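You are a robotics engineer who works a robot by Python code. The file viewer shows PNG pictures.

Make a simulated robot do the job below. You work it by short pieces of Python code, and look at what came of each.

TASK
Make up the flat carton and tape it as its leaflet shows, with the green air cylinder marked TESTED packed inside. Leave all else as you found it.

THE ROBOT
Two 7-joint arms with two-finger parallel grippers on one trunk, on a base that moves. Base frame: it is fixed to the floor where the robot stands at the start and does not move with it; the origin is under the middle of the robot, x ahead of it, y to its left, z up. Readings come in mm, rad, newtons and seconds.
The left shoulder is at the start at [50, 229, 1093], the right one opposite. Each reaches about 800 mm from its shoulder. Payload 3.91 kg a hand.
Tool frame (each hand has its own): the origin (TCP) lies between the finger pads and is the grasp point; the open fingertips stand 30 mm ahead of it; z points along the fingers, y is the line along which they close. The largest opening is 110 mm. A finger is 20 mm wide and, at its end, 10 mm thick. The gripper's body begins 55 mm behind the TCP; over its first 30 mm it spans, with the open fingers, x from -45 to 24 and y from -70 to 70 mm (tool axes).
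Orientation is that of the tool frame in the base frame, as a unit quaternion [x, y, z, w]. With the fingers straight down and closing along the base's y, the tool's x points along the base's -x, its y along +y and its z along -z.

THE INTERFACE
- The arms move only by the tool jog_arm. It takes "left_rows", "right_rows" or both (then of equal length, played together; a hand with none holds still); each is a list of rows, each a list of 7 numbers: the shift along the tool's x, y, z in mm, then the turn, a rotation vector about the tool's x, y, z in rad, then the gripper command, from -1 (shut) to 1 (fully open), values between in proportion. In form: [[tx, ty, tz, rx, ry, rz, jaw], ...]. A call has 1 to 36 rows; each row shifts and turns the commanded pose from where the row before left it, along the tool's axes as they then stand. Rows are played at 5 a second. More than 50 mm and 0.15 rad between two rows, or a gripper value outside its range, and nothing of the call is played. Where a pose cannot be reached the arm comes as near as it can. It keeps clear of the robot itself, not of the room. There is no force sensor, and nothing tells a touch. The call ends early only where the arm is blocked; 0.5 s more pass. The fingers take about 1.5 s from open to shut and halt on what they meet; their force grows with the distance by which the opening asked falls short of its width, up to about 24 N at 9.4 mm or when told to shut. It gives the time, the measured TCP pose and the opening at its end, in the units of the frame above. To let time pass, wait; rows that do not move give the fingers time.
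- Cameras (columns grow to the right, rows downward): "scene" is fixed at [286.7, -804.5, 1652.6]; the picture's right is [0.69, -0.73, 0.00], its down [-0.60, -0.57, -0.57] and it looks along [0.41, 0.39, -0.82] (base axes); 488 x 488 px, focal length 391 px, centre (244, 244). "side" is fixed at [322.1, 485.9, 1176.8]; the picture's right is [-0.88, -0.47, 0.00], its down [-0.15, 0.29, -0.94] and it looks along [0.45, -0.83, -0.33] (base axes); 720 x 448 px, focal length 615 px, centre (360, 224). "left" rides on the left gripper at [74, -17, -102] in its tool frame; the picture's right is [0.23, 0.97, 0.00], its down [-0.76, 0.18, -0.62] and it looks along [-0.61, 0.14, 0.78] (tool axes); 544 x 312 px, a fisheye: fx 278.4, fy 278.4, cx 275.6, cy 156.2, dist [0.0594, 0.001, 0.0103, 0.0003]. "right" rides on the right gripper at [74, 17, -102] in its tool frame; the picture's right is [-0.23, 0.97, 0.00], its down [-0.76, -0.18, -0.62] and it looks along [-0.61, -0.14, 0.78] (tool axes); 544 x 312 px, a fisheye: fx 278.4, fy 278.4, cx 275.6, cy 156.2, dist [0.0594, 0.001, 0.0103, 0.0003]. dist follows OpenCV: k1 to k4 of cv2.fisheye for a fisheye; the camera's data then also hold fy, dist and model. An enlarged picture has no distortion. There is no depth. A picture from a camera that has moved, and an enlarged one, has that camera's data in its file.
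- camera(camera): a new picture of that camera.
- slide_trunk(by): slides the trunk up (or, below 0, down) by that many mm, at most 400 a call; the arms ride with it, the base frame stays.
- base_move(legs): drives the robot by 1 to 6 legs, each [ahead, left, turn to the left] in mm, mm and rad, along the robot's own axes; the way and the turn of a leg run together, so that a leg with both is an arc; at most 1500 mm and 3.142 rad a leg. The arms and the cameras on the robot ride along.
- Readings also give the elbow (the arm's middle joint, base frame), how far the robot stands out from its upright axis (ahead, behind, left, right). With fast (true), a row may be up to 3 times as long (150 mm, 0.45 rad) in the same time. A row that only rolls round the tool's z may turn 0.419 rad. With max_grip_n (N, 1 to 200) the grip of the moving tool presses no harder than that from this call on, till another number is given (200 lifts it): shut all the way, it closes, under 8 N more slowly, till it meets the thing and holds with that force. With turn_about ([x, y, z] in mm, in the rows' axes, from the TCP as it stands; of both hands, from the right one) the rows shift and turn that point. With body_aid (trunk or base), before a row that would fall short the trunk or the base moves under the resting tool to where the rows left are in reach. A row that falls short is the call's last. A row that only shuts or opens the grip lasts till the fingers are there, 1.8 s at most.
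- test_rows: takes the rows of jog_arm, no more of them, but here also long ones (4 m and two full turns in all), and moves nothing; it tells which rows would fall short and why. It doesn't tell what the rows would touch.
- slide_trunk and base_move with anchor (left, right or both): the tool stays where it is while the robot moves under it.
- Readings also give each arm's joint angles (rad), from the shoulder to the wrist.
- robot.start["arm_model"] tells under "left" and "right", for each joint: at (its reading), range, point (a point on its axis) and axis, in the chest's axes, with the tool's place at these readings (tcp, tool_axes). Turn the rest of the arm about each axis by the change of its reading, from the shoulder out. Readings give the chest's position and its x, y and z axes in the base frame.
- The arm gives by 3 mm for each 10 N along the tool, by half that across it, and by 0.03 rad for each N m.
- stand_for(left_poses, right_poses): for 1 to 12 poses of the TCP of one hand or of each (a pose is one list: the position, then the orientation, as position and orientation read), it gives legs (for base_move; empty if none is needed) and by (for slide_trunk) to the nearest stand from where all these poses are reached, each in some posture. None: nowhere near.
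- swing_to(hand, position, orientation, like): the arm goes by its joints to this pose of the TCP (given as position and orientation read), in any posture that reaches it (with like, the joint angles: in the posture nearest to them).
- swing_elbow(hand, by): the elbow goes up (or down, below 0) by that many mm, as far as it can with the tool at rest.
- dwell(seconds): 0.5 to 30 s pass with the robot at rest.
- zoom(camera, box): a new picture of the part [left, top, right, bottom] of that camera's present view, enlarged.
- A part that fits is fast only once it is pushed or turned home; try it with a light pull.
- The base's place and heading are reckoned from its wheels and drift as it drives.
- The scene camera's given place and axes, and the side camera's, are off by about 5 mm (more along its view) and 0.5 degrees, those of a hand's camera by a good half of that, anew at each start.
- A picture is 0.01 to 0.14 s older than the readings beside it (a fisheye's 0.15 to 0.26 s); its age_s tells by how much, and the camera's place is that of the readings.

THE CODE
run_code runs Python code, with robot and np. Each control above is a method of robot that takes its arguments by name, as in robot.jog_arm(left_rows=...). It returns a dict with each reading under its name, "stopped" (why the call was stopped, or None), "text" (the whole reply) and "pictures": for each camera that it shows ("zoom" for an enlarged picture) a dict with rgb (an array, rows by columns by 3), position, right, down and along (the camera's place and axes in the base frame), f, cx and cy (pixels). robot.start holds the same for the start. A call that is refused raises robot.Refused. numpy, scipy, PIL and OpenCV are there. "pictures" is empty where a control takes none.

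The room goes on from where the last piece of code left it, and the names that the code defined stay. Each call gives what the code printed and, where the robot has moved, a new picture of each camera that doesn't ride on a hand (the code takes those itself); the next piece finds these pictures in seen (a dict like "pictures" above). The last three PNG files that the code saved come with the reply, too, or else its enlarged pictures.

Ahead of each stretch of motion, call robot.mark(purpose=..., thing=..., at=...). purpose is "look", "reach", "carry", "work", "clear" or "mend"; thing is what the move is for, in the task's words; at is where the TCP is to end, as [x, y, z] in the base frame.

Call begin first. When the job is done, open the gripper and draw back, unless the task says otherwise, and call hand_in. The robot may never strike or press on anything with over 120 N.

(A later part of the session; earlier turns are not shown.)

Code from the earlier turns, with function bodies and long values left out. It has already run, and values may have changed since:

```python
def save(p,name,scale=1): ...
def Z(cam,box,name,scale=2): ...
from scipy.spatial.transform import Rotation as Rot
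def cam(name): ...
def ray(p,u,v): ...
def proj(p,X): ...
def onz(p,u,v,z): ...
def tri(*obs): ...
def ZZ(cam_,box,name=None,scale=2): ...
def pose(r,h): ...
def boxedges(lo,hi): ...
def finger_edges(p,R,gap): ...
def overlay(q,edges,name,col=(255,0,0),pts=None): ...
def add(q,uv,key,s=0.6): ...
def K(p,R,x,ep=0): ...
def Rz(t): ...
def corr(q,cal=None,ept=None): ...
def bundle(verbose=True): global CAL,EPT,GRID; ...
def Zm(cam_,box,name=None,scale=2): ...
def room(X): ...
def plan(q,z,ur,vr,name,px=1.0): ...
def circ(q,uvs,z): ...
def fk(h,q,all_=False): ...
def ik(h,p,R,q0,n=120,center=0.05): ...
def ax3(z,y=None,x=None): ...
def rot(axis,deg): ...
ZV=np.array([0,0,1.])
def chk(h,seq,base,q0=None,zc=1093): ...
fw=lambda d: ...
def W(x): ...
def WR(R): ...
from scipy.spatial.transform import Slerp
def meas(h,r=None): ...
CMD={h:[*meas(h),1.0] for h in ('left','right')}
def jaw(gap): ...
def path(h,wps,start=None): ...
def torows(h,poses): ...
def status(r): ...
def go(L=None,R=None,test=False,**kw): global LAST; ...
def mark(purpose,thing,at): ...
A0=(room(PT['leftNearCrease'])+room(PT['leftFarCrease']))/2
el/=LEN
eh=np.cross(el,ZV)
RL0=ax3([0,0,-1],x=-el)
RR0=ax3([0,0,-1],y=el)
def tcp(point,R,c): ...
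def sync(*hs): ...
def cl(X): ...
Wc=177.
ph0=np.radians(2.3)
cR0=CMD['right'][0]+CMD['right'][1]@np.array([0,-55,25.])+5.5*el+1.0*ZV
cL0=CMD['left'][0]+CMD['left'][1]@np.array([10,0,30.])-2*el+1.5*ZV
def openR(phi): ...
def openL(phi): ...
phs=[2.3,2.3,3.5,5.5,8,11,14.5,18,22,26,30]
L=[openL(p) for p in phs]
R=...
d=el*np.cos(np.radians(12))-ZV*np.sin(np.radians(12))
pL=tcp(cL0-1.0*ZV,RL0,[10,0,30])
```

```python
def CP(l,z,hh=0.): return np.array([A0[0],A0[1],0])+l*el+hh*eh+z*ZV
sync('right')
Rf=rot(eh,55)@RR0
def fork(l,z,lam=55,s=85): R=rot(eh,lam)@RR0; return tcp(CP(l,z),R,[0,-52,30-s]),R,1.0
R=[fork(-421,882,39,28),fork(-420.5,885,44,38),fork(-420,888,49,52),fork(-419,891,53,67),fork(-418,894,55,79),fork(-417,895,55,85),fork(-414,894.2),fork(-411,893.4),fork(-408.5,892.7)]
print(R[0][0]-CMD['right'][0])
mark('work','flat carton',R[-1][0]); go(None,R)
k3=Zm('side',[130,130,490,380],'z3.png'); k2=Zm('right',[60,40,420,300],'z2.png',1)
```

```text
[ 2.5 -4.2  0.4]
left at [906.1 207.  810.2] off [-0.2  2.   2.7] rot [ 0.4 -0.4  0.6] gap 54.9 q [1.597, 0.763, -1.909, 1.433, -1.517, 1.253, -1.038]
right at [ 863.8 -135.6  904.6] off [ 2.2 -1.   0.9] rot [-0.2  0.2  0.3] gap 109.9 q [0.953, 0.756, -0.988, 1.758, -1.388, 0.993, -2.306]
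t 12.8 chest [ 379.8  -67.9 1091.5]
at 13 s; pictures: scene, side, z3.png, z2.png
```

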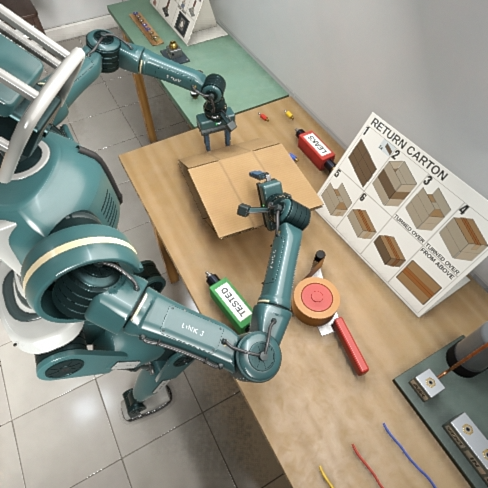

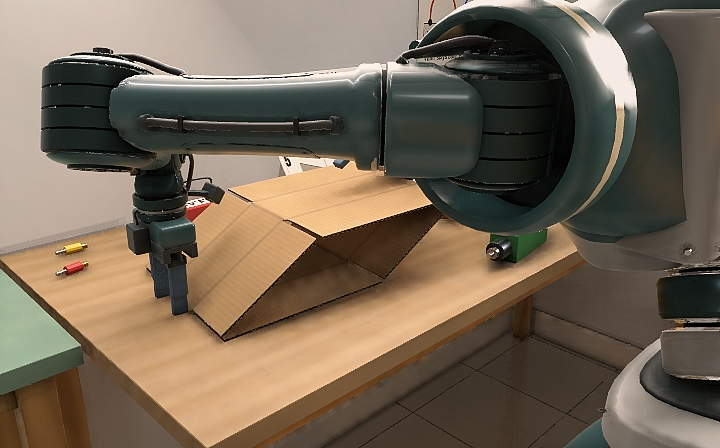

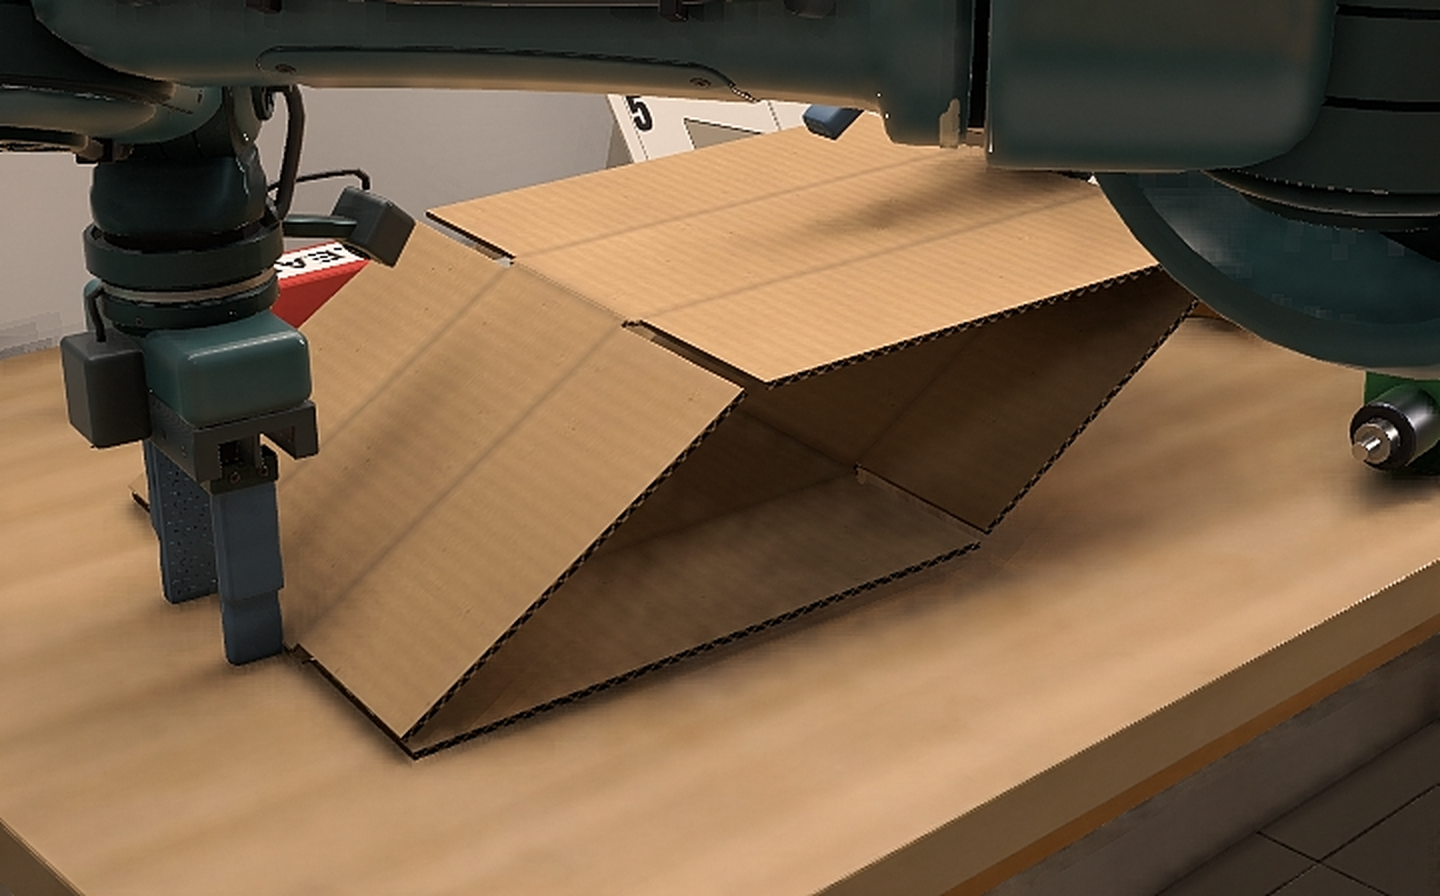

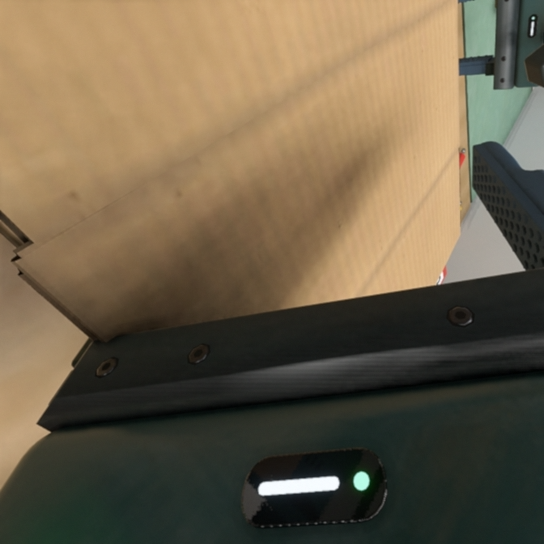

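```python
def onplane(q,uv,P0,n):
    o,d=ray(corr(q),*uv); o=room(o); d=room(d); return o+d*((np.array(P0)-o)@n)/(d@n)
def lc(X): d=np.array(X)-A0; return np.array([d@el,d@eh,X[2]])
for n,uv,hh in (('A',(403,737),-136),('D short',(745,390),-136),('D long',(765,381),-140),('B long',(979,546),-140),('B short',(987,532),-136),('Abot',(413,757),-140)): print(n,lc(onplane(k3,uv,CP(0,0,hh),eh)))
X=onplane(k2,(2*12,2*259),CP(0,0,-47),eh); print('C',lc(X)); p,R_=meas('right'); print(R_.T@(X-p))
```

```text
A [  -3.2 -136.   787.3]
D short [-147.  -136.   883.3]
D long [-153.3 -140.   886.6]
B long [-255.7 -140.   791.3]
B short [-263.1 -136.   794.1]
Abot [  -4.5 -140.   780.8]
C [-417.6  -47.   946.7]
[ 49.8 -13.6 -92.1]
at 13 s; pictures: none, as the robot has not moved
```

```python
Lc=259.; tt=3.75
def Ah(phi): return np.array([0.3-np.interp(phi,[32,70],[0,3]),781.5])
def Ch(phi): ph=np.radians(phi); return Ah(phi)+[-Lc-Wc*np.cos(ph),Wc*np.sin(ph)]
def openL(phi):
    ph=np.radians(phi); lam=np.interp(phi,[32,105,112],[0,58,62]); R=rot(eh,-lam)@RL0
    y=20*np.sin(np.radians(lam))+np.interp(phi,[32,50],[0,2.0])
    l=Ah(phi)[0]+tt/np.sin(ph)-(max(y,4)-2)/np.tan(ph) if phi>45 else 0.3
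    l=min(l,0.3) if phi<90 else l
    return tcp(CP(l-1.5,779.5+y),R,[10,0,30]),R,jaw(55)
def vee(phi,d=35,e=None,extra=0):
    ph=np.radians(phi); bis=np.array([np.cos(ph/2),-np.sin(ph/2)]); Co=Ch(phi)-bis*tt/np.sin(ph/2)
    g=2*d*np.sin(ph/2); m=Co+d*np.cos(ph/2)*bis; R=rot(eh,90-phi/2)@RR0
    return tcp(CP(*m),R,[0,0,30]),R,jaw(g+extra)
def tipon(phi,d,e,g):
    ph=np.radians(phi); bis=np.array([np.cos(ph/2),-np.sin(ph/2)]); Co=Ch(phi)-bis*tt/np.sin(ph/2)
    t=Co+d*np.array([np.cos(ph),-np.sin(ph)]); R=rot(eh,90-e)@RR0
    return tcp(CP(*t),R,[0,-g/2,30]),R,jaw(g)
R=[fork(*(Ch(p)+[0,1]),lam=90-max(p,35)) for p in (37,41.5,46,50)]
R+=[tipon(50,84,45,108),tipon(50,72,40,92),tipon(50,60,35,72),tipon(50,48,30,54),tipon(50,39,26,40),vee(50,extra=2),vee(52,extra=1)]+[vee(p) for p in (56,60,65,70)]
L=[openL(p) for p in (37,41.5,46,50,50,50,50,50,50,50,52,56,60,65,70)]
for x,y in zip(L,R): print(lc(x[0]),lc(y[0]),round(y[2]*55+55))
go(L,R,test=True);
```

```text
[ 10.9   0.  810.7] [-325.2    0.   897.5] 110
[ 12.7  -0.  811.6] [-316.4   -0.   902.3] 110
[ 14.4  -0.  812.4] [-307.1   -0.   906.4] 110
[ 15.2   0.  813. ] [-298.7   -0.   909.4] 110
[ 15.2   0.  813. ] [-311.    -0.   915.9] 108
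[ 15.2   0.  813. ] [-329.1   -0.   920.2] 92
[ 15.2   0.  813. ] [-347.3   -0.   921.6] 72
[ 15.2   0.  813. ] [-363.6    0.   922.5] 54
[ 15.2   0.  813. ] [-375.1   -0.   922.1] 40
[ 15.2   0.  813. ] [-380.4   -0.   920.1] 32
[ 15.5   0.  813.1] [-375.6   -0.   924.1] 32
[ 16.3  -0.  813.1] [-365.8   -0.   931.6] 33
[ 17.2  -0.  813.1] [-355.6   -0.   938.4] 35
[ 18.4  -0.  812.8] [-342.4   -0.   945.9] 38
[ 19.9   0.  812.5] [-328.7    0.   952.3] 40
left_rows 15 max step 3.7 0.069
right_rows 15 max step 18.6 0.087
every row is in reach
at 13 s; pictures: scene, side
```

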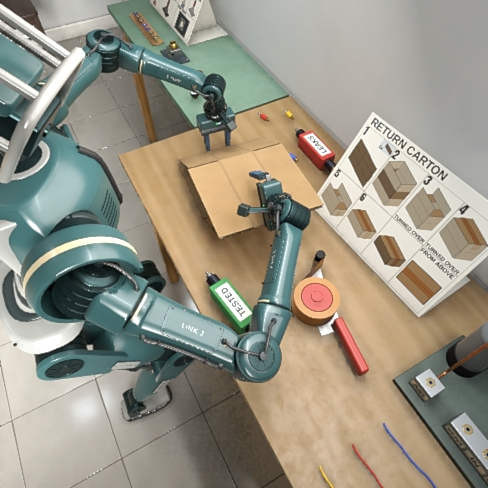

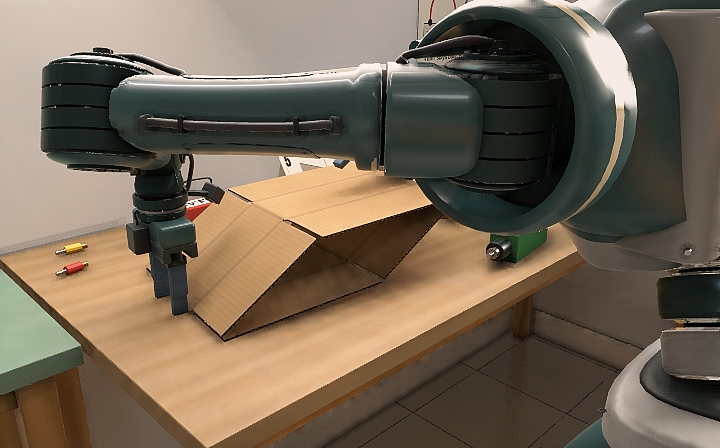

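```python
mark('work','flat carton',R[-1][0]); go(L,R)
k3=Zm('side',[130,130,490,380],'z3.png'); k2=Zm('right',[130,40,420,260],'z2.png',1)
```

```text
left at [908.2 218.4 813.4] off [0.4 2.6 0.9] rot [ 0.6 -0.5  0.6] gap 54.9 q [1.401, 0.885, -1.679, 1.216, -1.056, 1.234, -1.518]
right at [ 863.1 -132.1  954.9] off [ 0.8 -2.3  2.6] rot [-0.3 -0.2  0.2] gap 41.6 q [1.058, 0.757, -0.981, 1.787, -1.365, 1.042, -2.211]
t 16.2 chest [ 379.8  -68.4 1093.5]
at 16 s; pictures: scene, side, z3.png, z2.png
```

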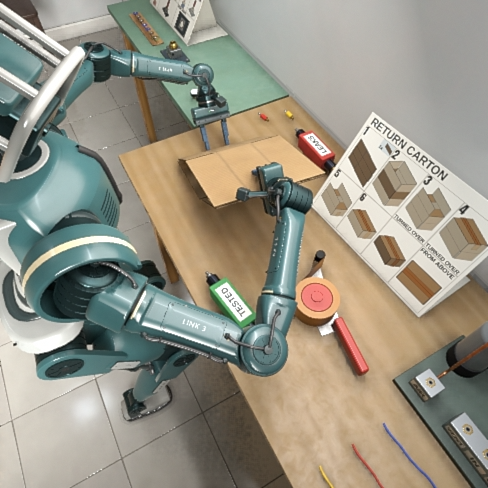

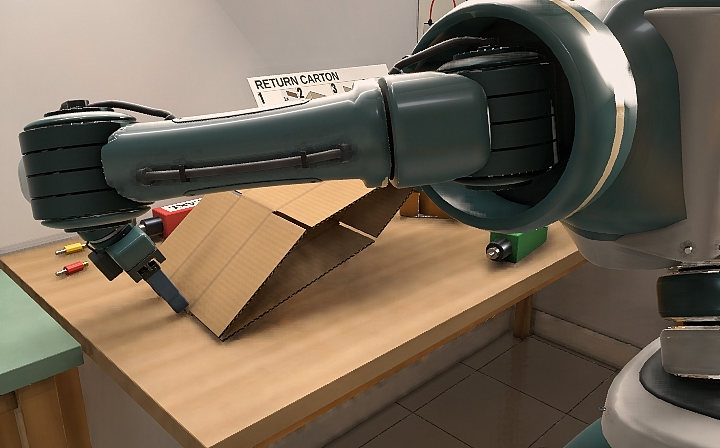

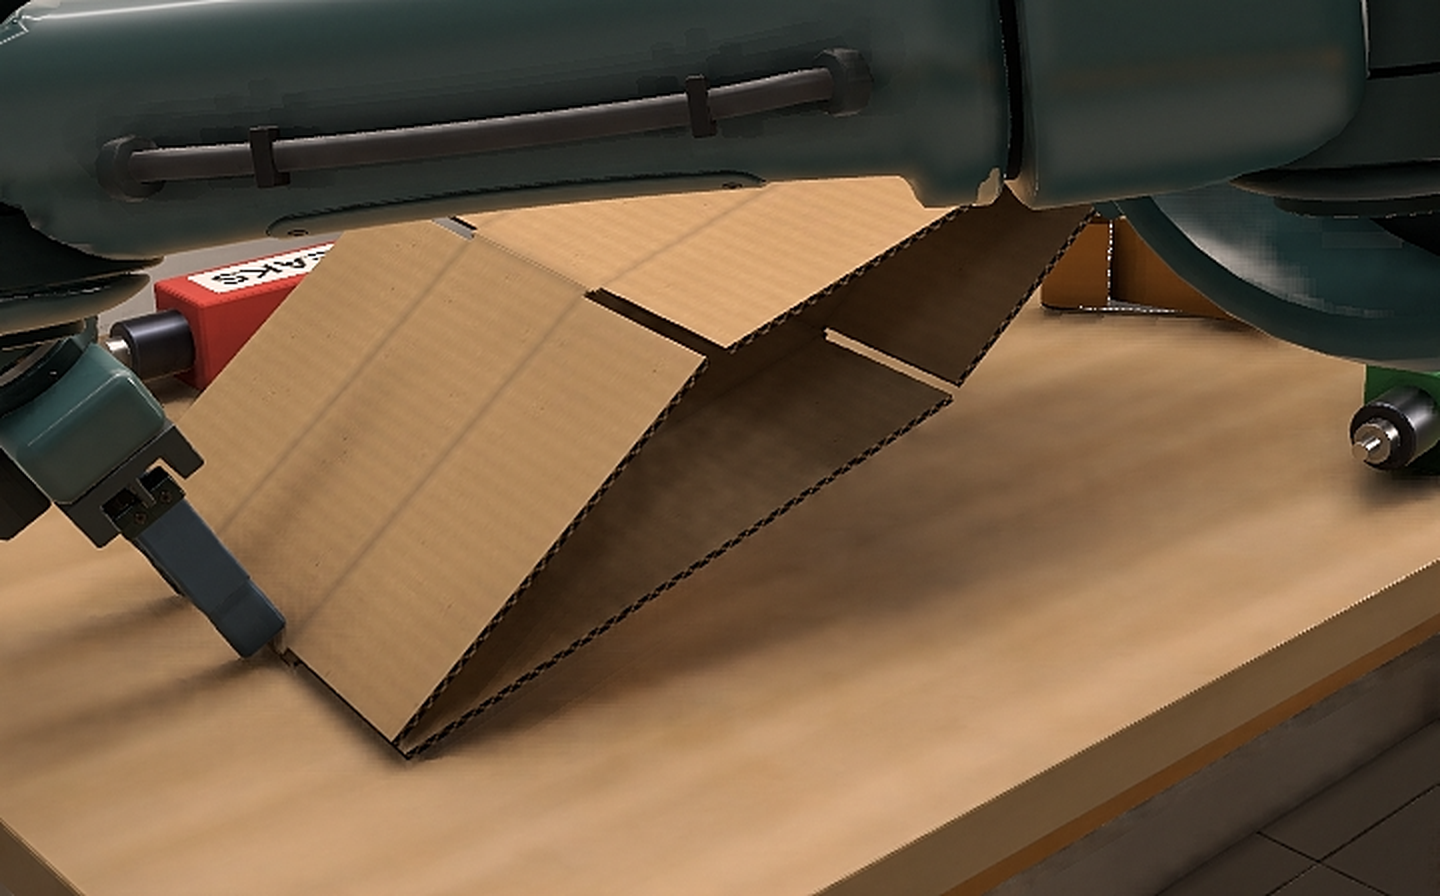

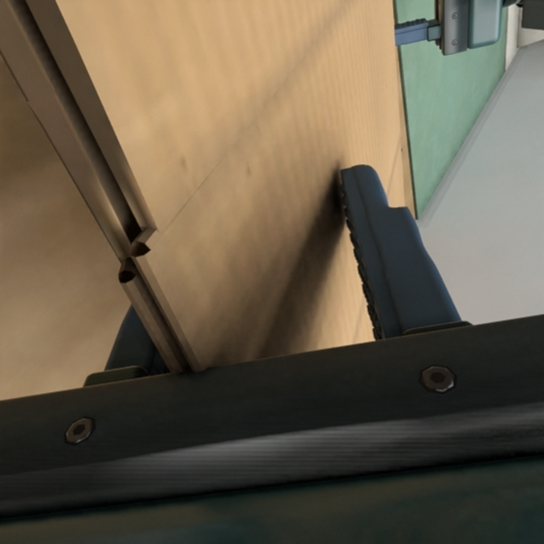

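```python
M={}
for n,uv,hh in (('A',(394,739),-136),('D short',(706,357),-136),('D long',(728,348),-140),('B long',(951,396),-140),('B short',(960,384),-136),('Abot',(408,758),-140)): M[n]=lc(onplane(k3,uv,CP(0,0,hh),eh)); print(n,M[n])
ang=lambda a_,b_: np.degrees(np.arctan2(b_[2]-a_[2],a_[0]-b_[0]))
print(ang(M['A'],M['D short']),ang(M['Abot'],M['B long']))
X=onplane(k2,(133,258),CP(0,0,-47),eh); print('C',lc(X)); p,R_=meas('right'); print(R_.T@(X-p))
```

```text
A [   0.2 -136.   787.7]
D short [-130.7 -136.   899.8]
D long [-137.7 -140.   902.9]
B long [-240.6 -140.   860.6]
B short [-248.2 -136.   862.7]
Abot [  -2.7 -140.   781.1]
40.594854551389055 18.480496178288146
C [-383.   -47.   982.3]
[ 48.3  -7.4 -58.3]
at 16 s; pictures: none, as the robot has not moved
```

```python
p0,R0_,_=CMD['right']; piv=CP(1,781.5)
R=[]
for a_ in (2,6,10,14,16.5):
    Q=rot(eh,a_); R.append((piv+Q@(p0-piv),Q@R0_,jaw(np.interp(a_,[0,16.5],[42,55]))))
print(lc(R[-1][0]),R[-1][1][:,2]@el,R[-1][1][2,2])
pe,Re,_=R[-1]
Rr2=rot(eh,64)@RR0
R+=path('right',[(pe-48*el-6*ZV,Rr2,jaw(55),4)],start=R[-1])
L=path('left',[(tcp(CP(-1.0,779.5),RL0,[10,0,30])+2*ZV,rot(eh,-8)@RL0,None,5),(tcp(CP(-1.0,779.0),RL0,[10,0,30]),RL0,None,4)])
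for x in R: print(lc(x[0]),lc(x[0]+x[1]@[0,-37,30]),lc(x[0]+x[1]@[0,-62,-55]))
```

```text
[-363.6   -0.   851.7] 0.9483236552061993 -0.31730465640509203
[-334.4    0.   940.7] [-329.4    0.   893.4] [-414.3    0.   918.7]
[-344.7    0.   916.9] [-336.4   -0.   870. ] [-422.9    0.   889.4]
[-353.3    0.   892.5] [-341.8    0.   846.3] [-429.4    0.   859.5]
[-360.2   -0.   867.5] [-345.5    0.   822.2] [-433.8   -0.   829.3]
[-363.6   -0.   851.7] [-346.9   -0.   807.1] [-435.5   -0.   810.3]
[-375.6   -0.   850.2] [-360.4   -0.   805. ] [-448.8   -0.   811.2]
[-387.6   -0.   848.7] [-373.9   -0.   803.1] [-462.    -0.   812.1]
[-399.6    0.   847.2] [-387.4    0.   801.1] [-475.2    0.   813.1]
[-411.6   -0.   845.7] [-400.9   -0.   799.3] [-488.2   -0.   814.1]
at 16 s; pictures: none, as the robot has not moved
```

```python
mark('mend','flat carton',R[-1][0]); go(L,R)
k3=Zm('side',[130,170,490,380],'z3.png'); k2=Zm('right',[130,40,420,260],'z2.png',1)
```

```text
left at [905.6 200.6 817.8] off [-0.8 -4.4  8.8] rot [-0.8 -0.2  0.3] gap 55.0 q [1.618, 0.757, -1.922, 1.435, -1.478, 1.248, -1.044]
right at [ 852.5 -211.8  844.7] off [ 1.2  0.2 -1. ] rot [ 0.3 -0.2  0.2] gap 54.8 q [0.649, 0.888, -0.831, 1.663, -1.087, 0.953, -2.796]
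t 19.0 chest [ 378.7  -68.2 1093.6]
at 19 s; pictures: scene, side, z3.png, z2.png
```

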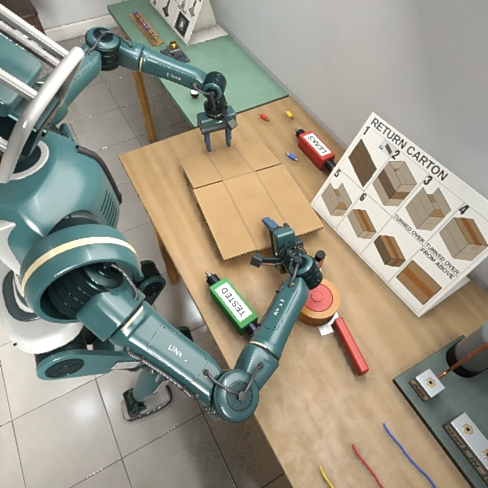

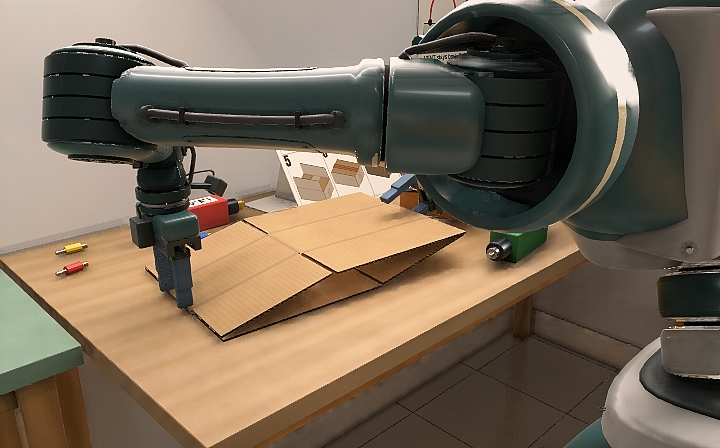

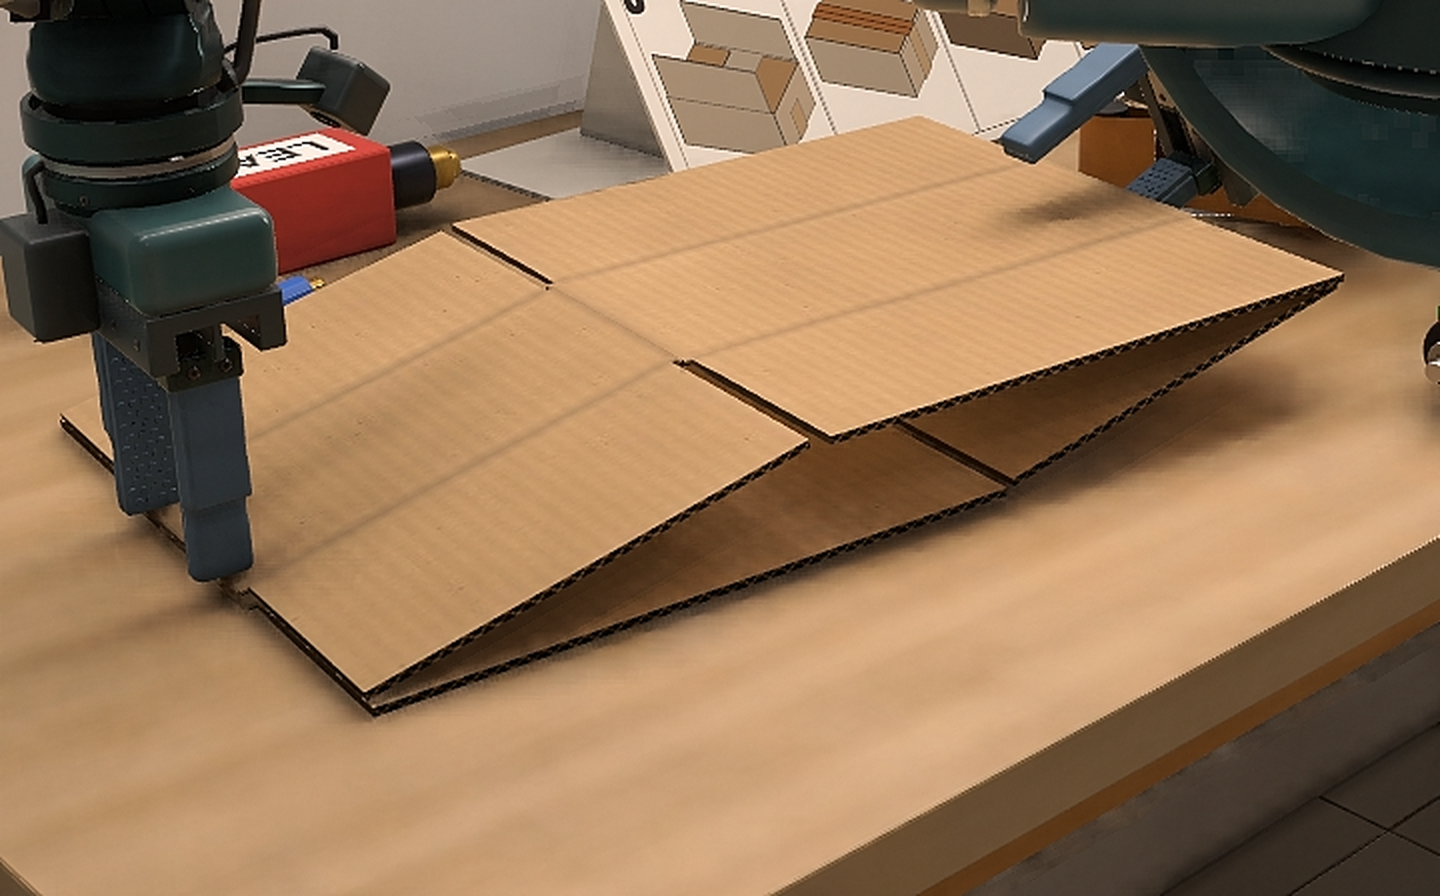

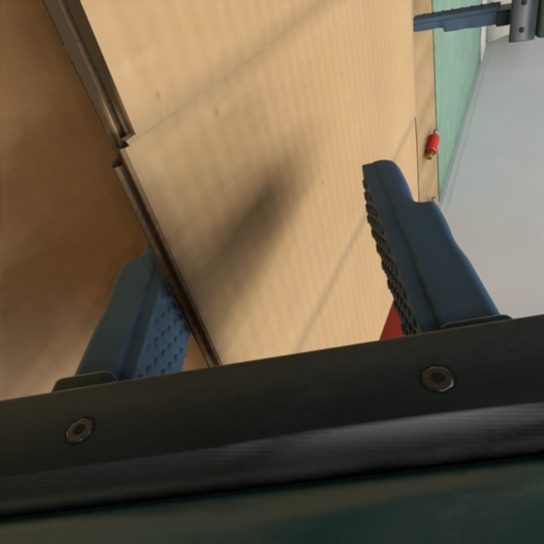

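```python
L=path('left',[(tcp(CP(-2.0,790),RL0,[10,0,30]),RL0,None,1),(tcp(CP(7.0,790),RL0,[10,0,30]),RL0,None,1),(tcp(CP(7.0,780),RL0,[10,0,30]),RL0,None,2),(tcp(CP(0.0,779),RL0,[10,0,30]),RL0,None,2)])
mark('mend','flat carton',L[-1][0]); go(L,None)
k3=Zm('side',[130,170,490,380],'z3.png'); k4=Zm('scene',[190,170,340,320],'z2.png')
for n,uv,hh in (('A',(368,693),-136),('D short',(808,439),-136),('D long',(831,436),-140),('B long',(1007,488),-140),('B short',(1017,483),-136),('Abot',(375,712),-140),('C',(1343,276),-140)): M[n]=lc(onplane(k3,uv,CP(0,0,hh),eh)); print(n,M[n])
print(ang(M['A'],M['D short']),ang(M['Abot'],M['B long']),ang(M['B short'],M['C']))
p,R_=meas('right'); print(lc(p+R_@[0,-27.4,30]))
```

```text
left at [905.3 206.8 810.4] off [-1.2  0.8  1.4] rot [ 0.4 -0.5  0.3] gap 54.8 q [1.607, 0.763, -1.93, 1.436, -1.508, 1.243, -1.04]
right at [ 853.  -210.7  845. ] off [ 1.7  1.3 -0.7] rot [ 0.3 -0.1  0.1] gap 55.1 q [0.653, 0.885, -0.831, 1.66, -1.089, 0.953, -2.796]
t 20.6 chest [ 380.4  -68.2 1094. ]
A [  -3.7 -136.   786.3]
D short [-170.  -136.   828.2]
D long [-176.8 -140.   828.9]
B long [-254.8 -140.   787.3]
B short [-262.8 -136.   785.6]
Abot [  -3.8 -140.   781.5]
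C [-426.3 -140.   832.4]
14.128814825158047 1.3456454135328018 15.972486688848042
[-395.     1.5  807.3]
at 21 s; pictures: scene, side, z3.png, z2.png
```

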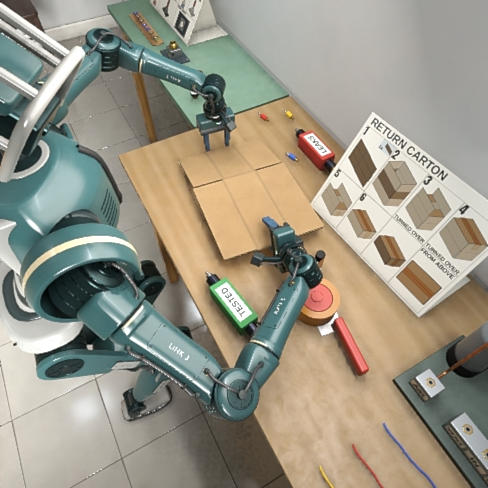

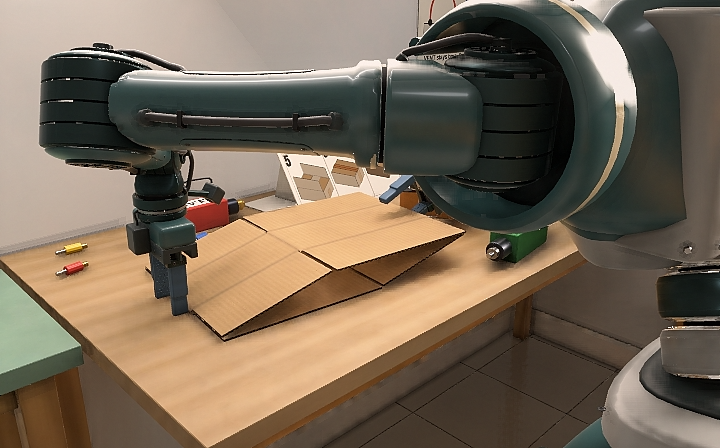

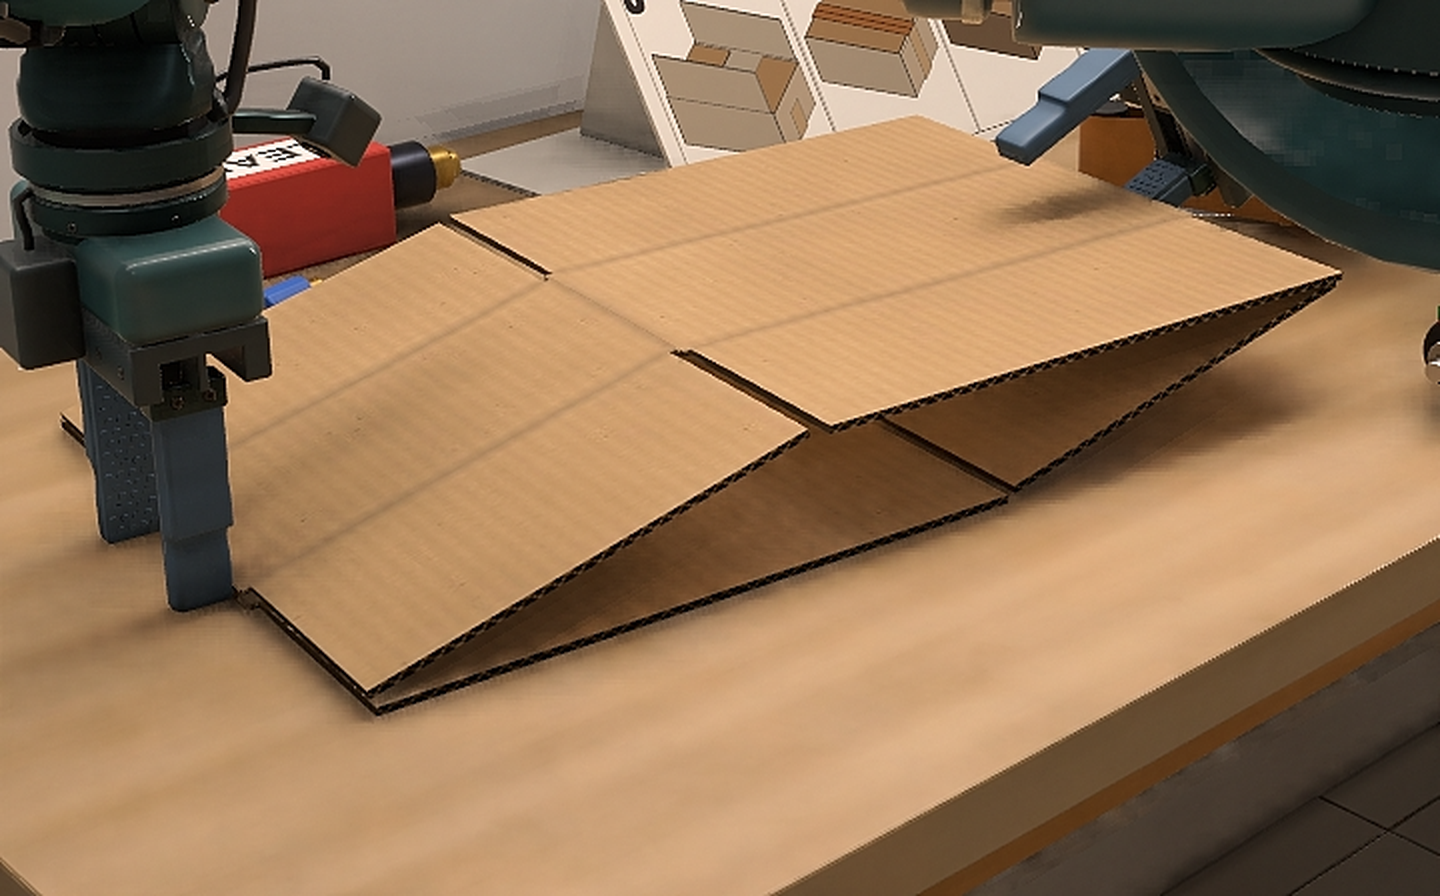

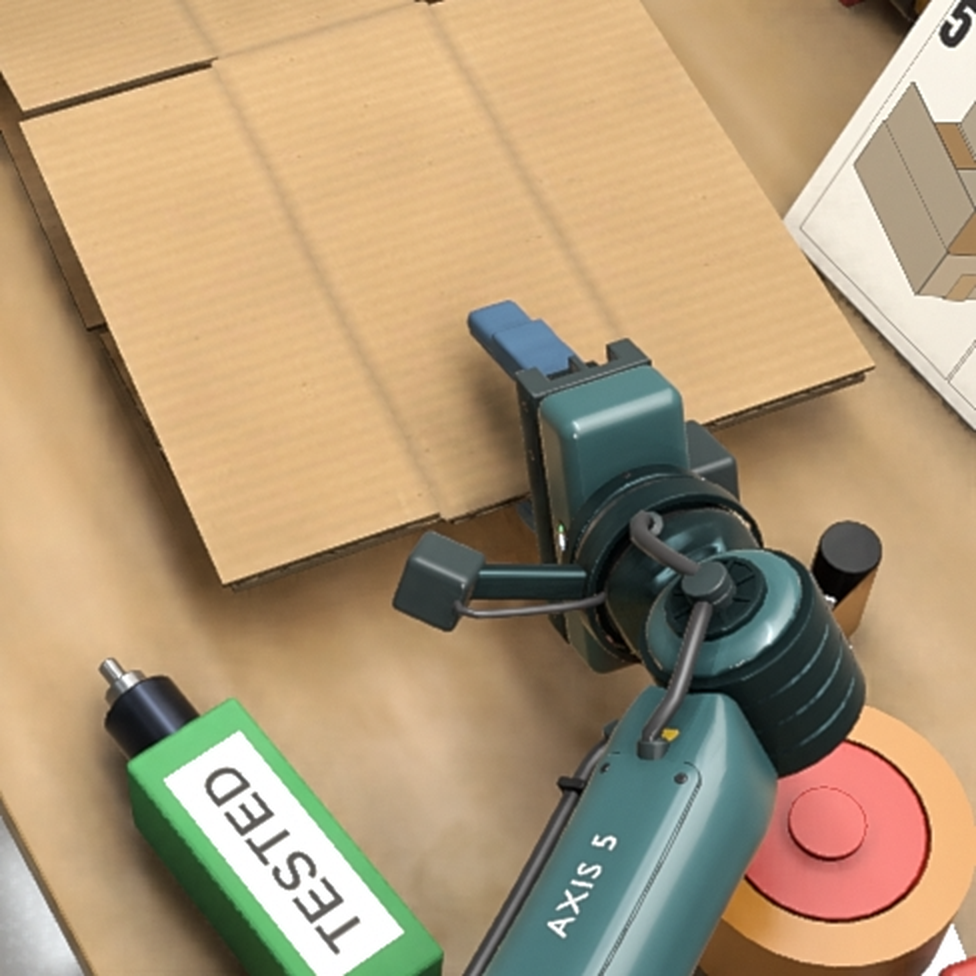

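```python
sync('right')
RN0=ax3([0,0,-1],x=el)
def RN(e): return rot(eh,90-e)@RN0
p0,R0_,_=CMD['right']; tip0=p0+R0_@[0,0,30]; print(lc(tip0))
R1=rot(eh,58)@RR0; Rm=Slerp([0,1],Rot.from_matrix([R1,RN(50)]))([0.5]).as_matrix()[0]
R=path('right',[(tcp(CP(-432,822),R1,[0,0,30]),R1,None,3),(tcp(CP(-452,824),R1,[0,0,30]),R1,None,1),(tcp(CP(-462,826),Rm,[0,0,30]),Rm,None,6),(tcp(CP(-450,797),RN(50),[0,0,30]),RN(50),None,6)])
def hand_pts(p,R,j):
    g=(j+1)*55/2; P_=[[x,y,30] for x in(-10,10) for y in(-g-10,-g,g,g+10)]+[[x,y,-55] for x in(-24,24) for y in(-62,62)]+[[-47,y,z] for y in(-22,22) for z in(-60,-105)]+[[x,y,z] for x in(70,102) for y in(-35,35) for z in(-92,-128)]
    return p+np.array(P_)@R.T
for x in R:
    H=np.array([lc(y) for y in hand_pts(*x)]); print(lc(x[0]),'tips l max',H[:8,0].max().round(),'z min',H[:8,2].min().round(),'body z min',H[8:,2].min().round(),H[8:][H[8:,2].argmin()])
go(None,R,test=True);
```

```text
[-383.1    1.5  832. ]
[-424.     0.8  840.7] tips l max -380.0 z min 793.0 body z min 811.0 [-501.6  -23.2  811.4]
[-440.     0.3  838.5] tips l max -395.0 z min 791.0 body z min 812.0 [-518.6  -23.7  812.1]
[-457.4    0.   837.9] tips l max -412.0 z min 790.0 body z min 814.0 [-536.9   24.   814.5]
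[-477.4    0.   839.9] tips l max -432.0 z min 792.0 body z min 816.0 [-556.9   24.   816.5]
[-479.9   -0.6  841.3] tips l max -434.0 z min 793.0 body z min 818.0 [-561.6   14.1  817.6]
[-481.8   -1.   842.6] tips l max -435.0 z min 794.0 body z min 820.0 [-564.8    4.2  819.6]
[-483.1   -1.4  843.8] tips l max -436.0 z min 795.0 body z min 822.0 [-566.6   -5.5  822.5]
[-484.    -1.7  844.8] tips l max -438.0 z min 796.0 body z min 826.0 [-567.2  -15.   826. ]
[-484.5   -1.9  845.4] tips l max -439.0 z min 798.0 body z min 830.0 [-566.4  -24.   830.1]
[-484.6   -2.   845.6] tips l max -441.0 z min 800.0 body z min 835.0 [-564.6  -32.3  834.6]
[-484.1   -1.9  844.7] tips l max -442.0 z min 801.0 body z min 839.0 [-561.3  -39.9  838.7]
[-482.6   -1.7  842.1] tips l max -443.0 z min 800.0 body z min 842.0 [-556.3  -46.6  841.7]
[-480.3   -1.5  838. ] tips l max -444.0 z min 799.0 body z min 844.0 [-549.8  -52.2  843.8]
[-477.2   -1.1  832.8] tips l max -443.0 z min 797.0 body z min 842.0 [-555.2  -12.4  842. ]
[-473.5   -0.6  826.7] tips l max -443.0 z min 794.0 body z min 839.0 [-550.   -17.5  838.9]
[-469.3    0.   820. ] tips l max -442.0 z min 791.0 body z min 836.0 [-543.9  -22.   835.7]
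right_rows 16 max step 20.1 0.133
every row is in reach
at 21 s; pictures: scene, side
```

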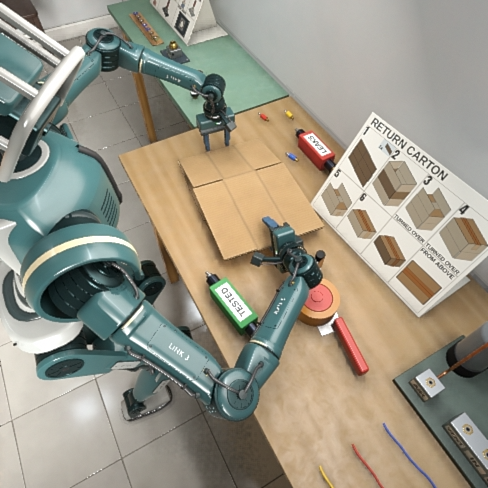

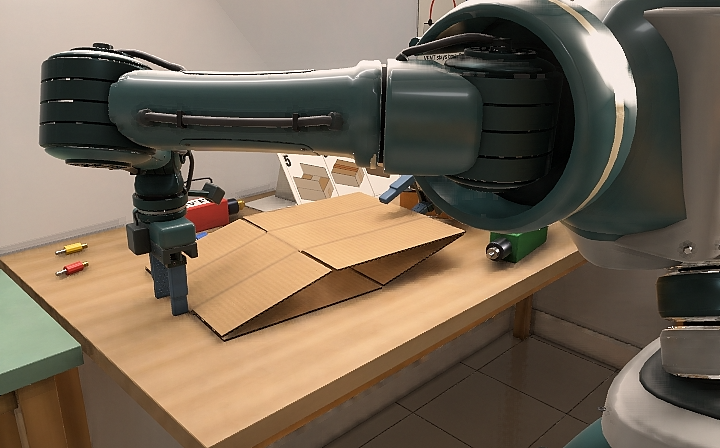

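```python
R1=rot(eh,50)@RR0; R2=rot(eh,38)@RR0; Rm=Slerp([0,1],Rot.from_matrix([R2,RN(52)]))([0.5]).as_matrix()[0]
R=path('right',[(tcp(CP(-410,825),R1,[0,0,30]),R1,None,2),(tcp(CP(-455,830),R2,[0,0,30]),R2,None,3),(tcp(CP(-466,826),Rm,[0,0,30]),Rm,None,6),(tcp(CP(-450,796),RN(52),[0,0,30]),RN(52),None,6)])
for x in R:
    H=np.array([lc(y) for y in hand_pts(*x)]); i=H[:8,0].argmax(); print(lc(x[0]),'lead tip',H[i].round(),'z min',H[:8,2].min().round(),'body low',H[8:][H[8:,2].argmin()])
mark('mend','flat carton',R[-1][0]); go(None,R)
k3=Zm('side',[130,170,490,380],'z3.png'); k2=Zm('right',[130,0,420,230],'z2.png',1)
```

```text
[-421.1    0.6  844.4] lead tip [-376.   11.  860.] z min 797.0 body low [-501.   -23.4  822.1]
[-433.     0.   844.3] lead tip [-386.   10.  854.] z min 796.0 body low [-515.    24.   832.1]
[-448.2   -0.2  846.7] lead tip [-401.   10.  853.] z min 799.0 body low [-530.8   23.8  840.3]
[-464.1   -0.1  851.2] lead tip [-416.   10.  854.] z min 804.0 body low [-547.    23.9  850.6]
[-473.5   -0.   853.6] lead tip [-425.   10.  853.] z min 807.0 body low [-556.2   24.   858.8]
[-476.7    0.   853.5] lead tip [-428.   -5.  854.] z min 806.0 body low [-561.5   15.7  857.1]
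[-479.5   -0.   853.1] lead tip [-430.    0.  853.] z min 806.0 body low [-565.4    7.1  855.8]
[-481.6   -0.   852.5] lead tip [-433.    5.  853.] z min 805.0 body low [-567.9   -1.6  854.9]
[-483.2   -0.   851.7] lead tip [-435.   10.  851.] z min 805.0 body low [-568.8  -10.2  854.6]
[-484.1   -0.   850.8] lead tip [-437.   15.  849.] z min 805.0 body low [-568.3  -18.7  854.8]
[-484.5   -0.   849.6] lead tip [-440.   19.  847.] z min 805.0 body low [-566.3  -26.9  855.5]
[-484.    -0.   847.6] lead tip [-441.   24.  843.] z min 805.0 body low [-562.6  -34.6  856. ]
[-482.5   -0.   844. ] lead tip [-442.   27.  837.] z min 803.0 body low [-557.2  -41.7  855.5]
[-480.2   -0.   839.1] lead tip [-443.   31.  830.] z min 801.0 body low [-550.2  -48.1  854.2]
[-477.    -0.   833.3] lead tip [-443.   34.  822.] z min 798.0 body low [-554.2   -9.1  849.1]
[-473.1   -0.   826.7] lead tip [-443.   36.  812.] z min 794.0 body low [-549.   -15.7  843.5]
[-468.5    0.   819.6] lead tip [-442.  -37.  802.] z min 790.0 body low [-542.4  -22.   838. ]
left at [905.3 207.2 810.5] off [-1.2  1.2  1.5] rot [ 0.4 -0.3  0.2] gap 54.8 q [1.606, 0.761, -1.93, 1.435, -1.506, 1.243, -1.042]
right at [ 843.6 -268.6  819.3] off [-0.4 -0.2 -0.3] rot [ 0.  -0.1 -0.1] gap 55.0 q [0.873, 1.009, -1.049, 1.737, -1.412, 1.098, -0.934]
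t 25.0 chest [ 380.3  -68.3 1093.9]
at 25 s; pictures: scene, side, z3.png, z2.png
```

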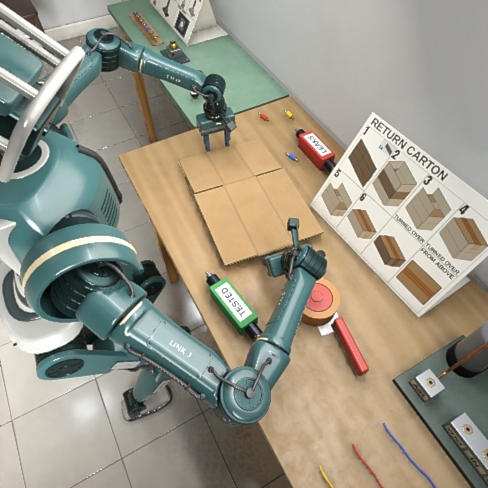

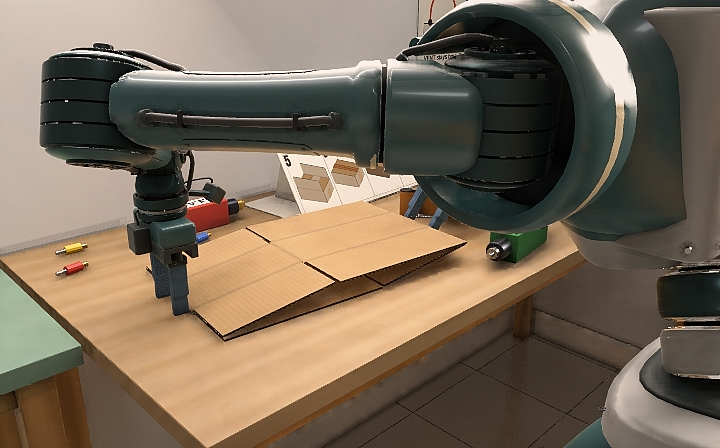

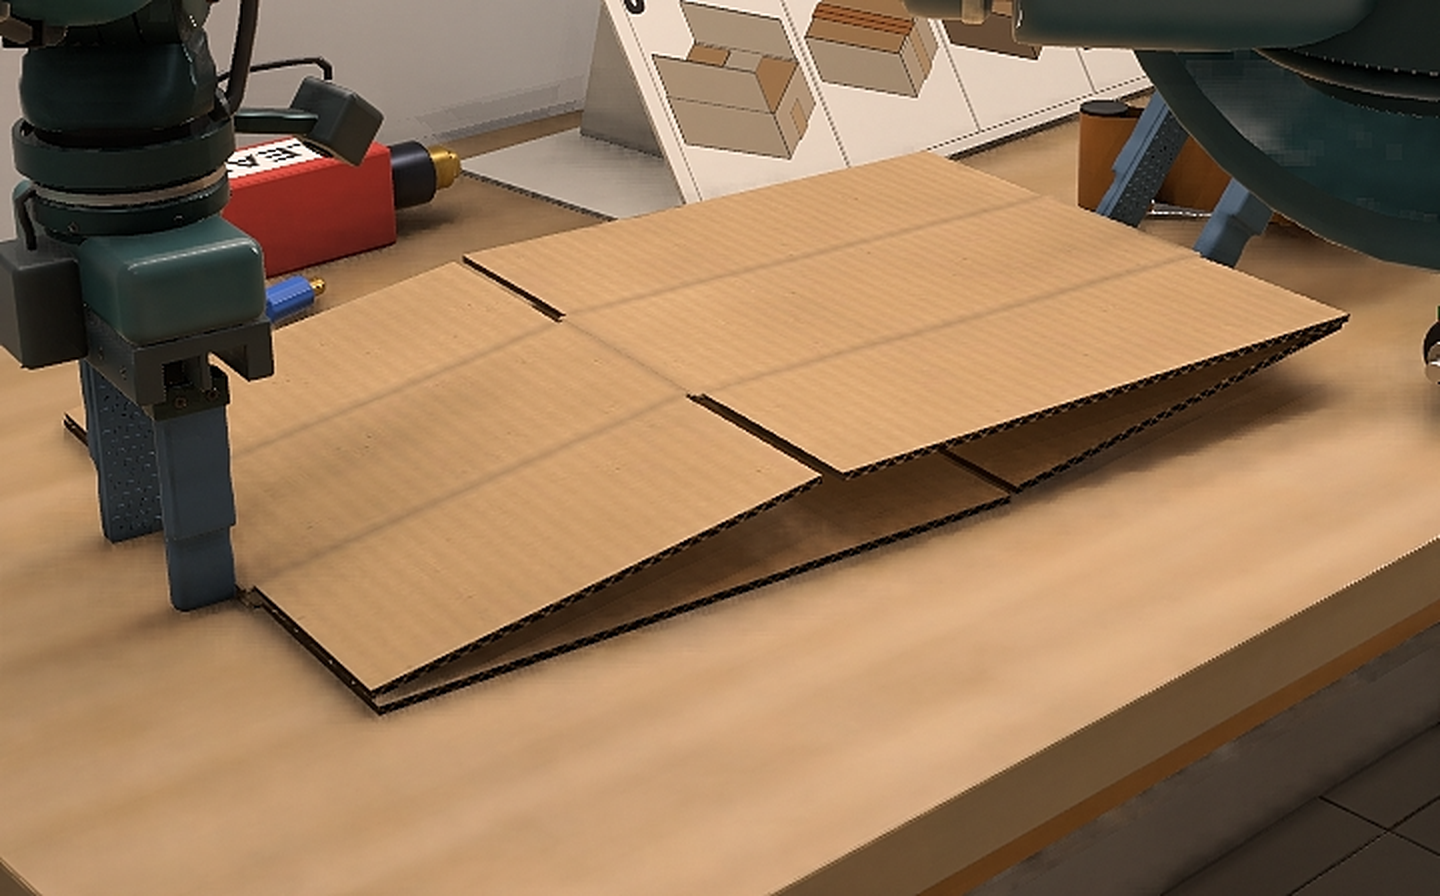

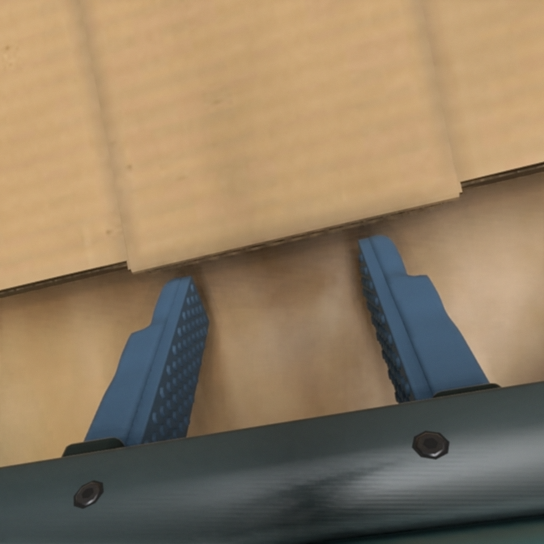

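```python
for n,uv,hh in (('A',(371,692),-136),('D short',(821,476),-136),('Abot',(379,709),-140),('B long',(1010,497),-140),('C',(1349,315),-140)): M[n]=lc(onplane(k3,uv,CP(0,0,hh),eh)); print(n,M[n])
print(ang(M['A'],M['D short']),ang(M['Abot'],M['B long']))
sync('right')
def seat(c,e,s=85,dz=0): R=RN(e); return tcp(CP(*c),R,[13.75,0,30-s+dz]),R,jaw(55)
def seatphi(phi,up=2):
    e=np.interp(phi,[0,44,90,112],[52,52,93,111]); dz=np.interp(phi,[20,90,112],[-1,3.75,8])
    return seat(Ch(phi)+[0,up],e,85,dz)
R=[seat((-440,810),52,10),seat((-434,811),52,14)]
for s in (26,40,55,70,81):
    zc=783.5+s*np.sin(np.radians(52))+23.75*np.cos(np.radians(52)); R.append(seat((-np.sqrt(434.5**2-(zc-781.5)**2),zc),52,s))
R+=[seat((-424,868),52,85,-1),seat((-420,869),52,85,-1),seat((-415,871),52,85,-1)]
phs=[34,39,45,52,59,66,73,80]
R+=[seatphi(p) for p in phs]
L=[CMD['left']]*10+[openL(p) for p in phs]
for x in R:
    H=np.array([lc(y) for y in hand_pts(*x)]); print(lc(x[0]),'tip z min',H[:8,2].min().round(),'body low',H[8:][H[8:,2].argmin()])
go(L,R,test=True);
```

```text
A [  -4.7 -136.   786.3]
D short [-175.1 -136.   812.8]
Abot [  -5.2 -140.   782. ]
B long [-256.3 -140.   783.3]
C [-431.1 -140.   814.6]
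8.829163079680642 0.2888124272698483
[-463.1   -0.   817.3] tip z min 787.0 body low [-537.1  -22.   835.6]
[-454.7   -0.   815.1] tip z min 785.0 body low [-528.7  -22.   833.5]
[-446.2    0.   813.3] tip z min 784.0 body low [-520.2  -22.   831.6]
[-436.5    0.   813.3] tip z min 784.0 body low [-510.5  -22.   831.6]
[-425.8   -0.   813.3] tip z min 783.0 body low [-499.8  -22.   831.6]
[-414.7    0.   813.3] tip z min 784.0 body low [-488.7  -22.   831.6]
[-406.4   -0.   813.3] tip z min 784.0 body low [-480.4  -22.   831.6]
[-400.4   -0.   815.4] tip z min 786.0 body low [-474.3  -22.   833.8]
[-396.4   -0.   816.4] tip z min 787.0 body low [-470.3  -22.   834.8]
[-391.4   -0.   818.4] tip z min 789.0 body low [-465.3  -22.   836.8]
[-382.5   -0.   830.6] tip z min 801.0 body low [-456.5  -22.   849. ]
[-374.    -0.   843.3] tip z min 814.0 body low [-447.9  -22.   861.7]
[-363.1   -0.   857.1] tip z min 827.0 body low [-436.8  -22.   876.5]
[-353.4    0.   869.7] tip z min 839.0 body low [-424.6  -22.   897.1]
[-342.3    0.   881. ] tip z min 850.0 body low [-410.   -22.   915.9]
[-329.7   -0.   890.7] tip z min 859.0 body low [-393.3  -22.   932.8]
[-315.9    0.   898.6] tip z min 867.0 body low [-350.9  -62.   947.4]
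[-300.8    0.   904.7] tip z min 874.0 body low [-330.3  -62.   957. ]
left_rows 18 max step 3.0 0.097
right_rows 18 max step 17.5 0.109
every row is in reach
at 25 s; pictures: scene, side
```

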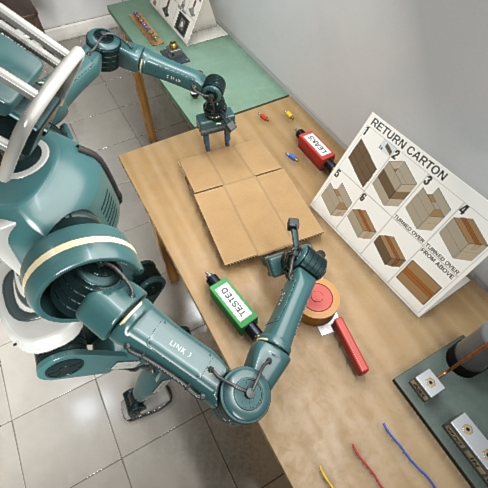

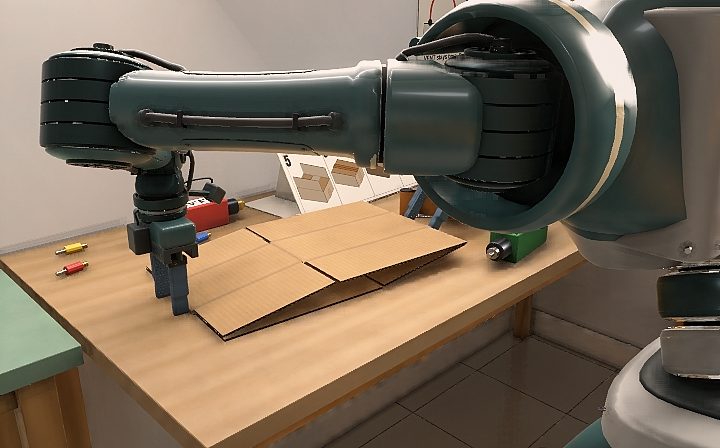

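```python
mark('work','flat carton',R[3][0]); r=go(None,R[:4])
offR=np.linalg.norm(meas('right')[0]-CMD['right'][0]); offL=np.linalg.norm(meas('left')[0]-CMD['left'][0])
if offR<4 and offL<4.5:
    mark('work','flat carton',R[11][0]); go(L[4:12],R[4:12])
k3=Zm('side',[130,130,490,380],'z3.png'); k2=Zm('right',[130,0,420,290],'z2.png',1)
```

```text
left at [906.1 210.5 810.8] off [-0.4  4.5  1.8] rot [ 0.7 -0.6  0.7] gap 54.8 q [1.606, 0.763, -1.932, 1.431, -1.511, 1.243, -1.038]
right at [ 849.6 -243.2  815.6] off [ 1.4 -6.5  2.3] rot [-0.1  0.   0.2] gap 55.1 q [0.913, 0.942, -1.103, 1.726, -1.457, 1.077, -0.874]
t 26.4 chest [ 380.1  -68.8 1094.5]
at 26 s; pictures: scene, side, z3.png, z2.png
```

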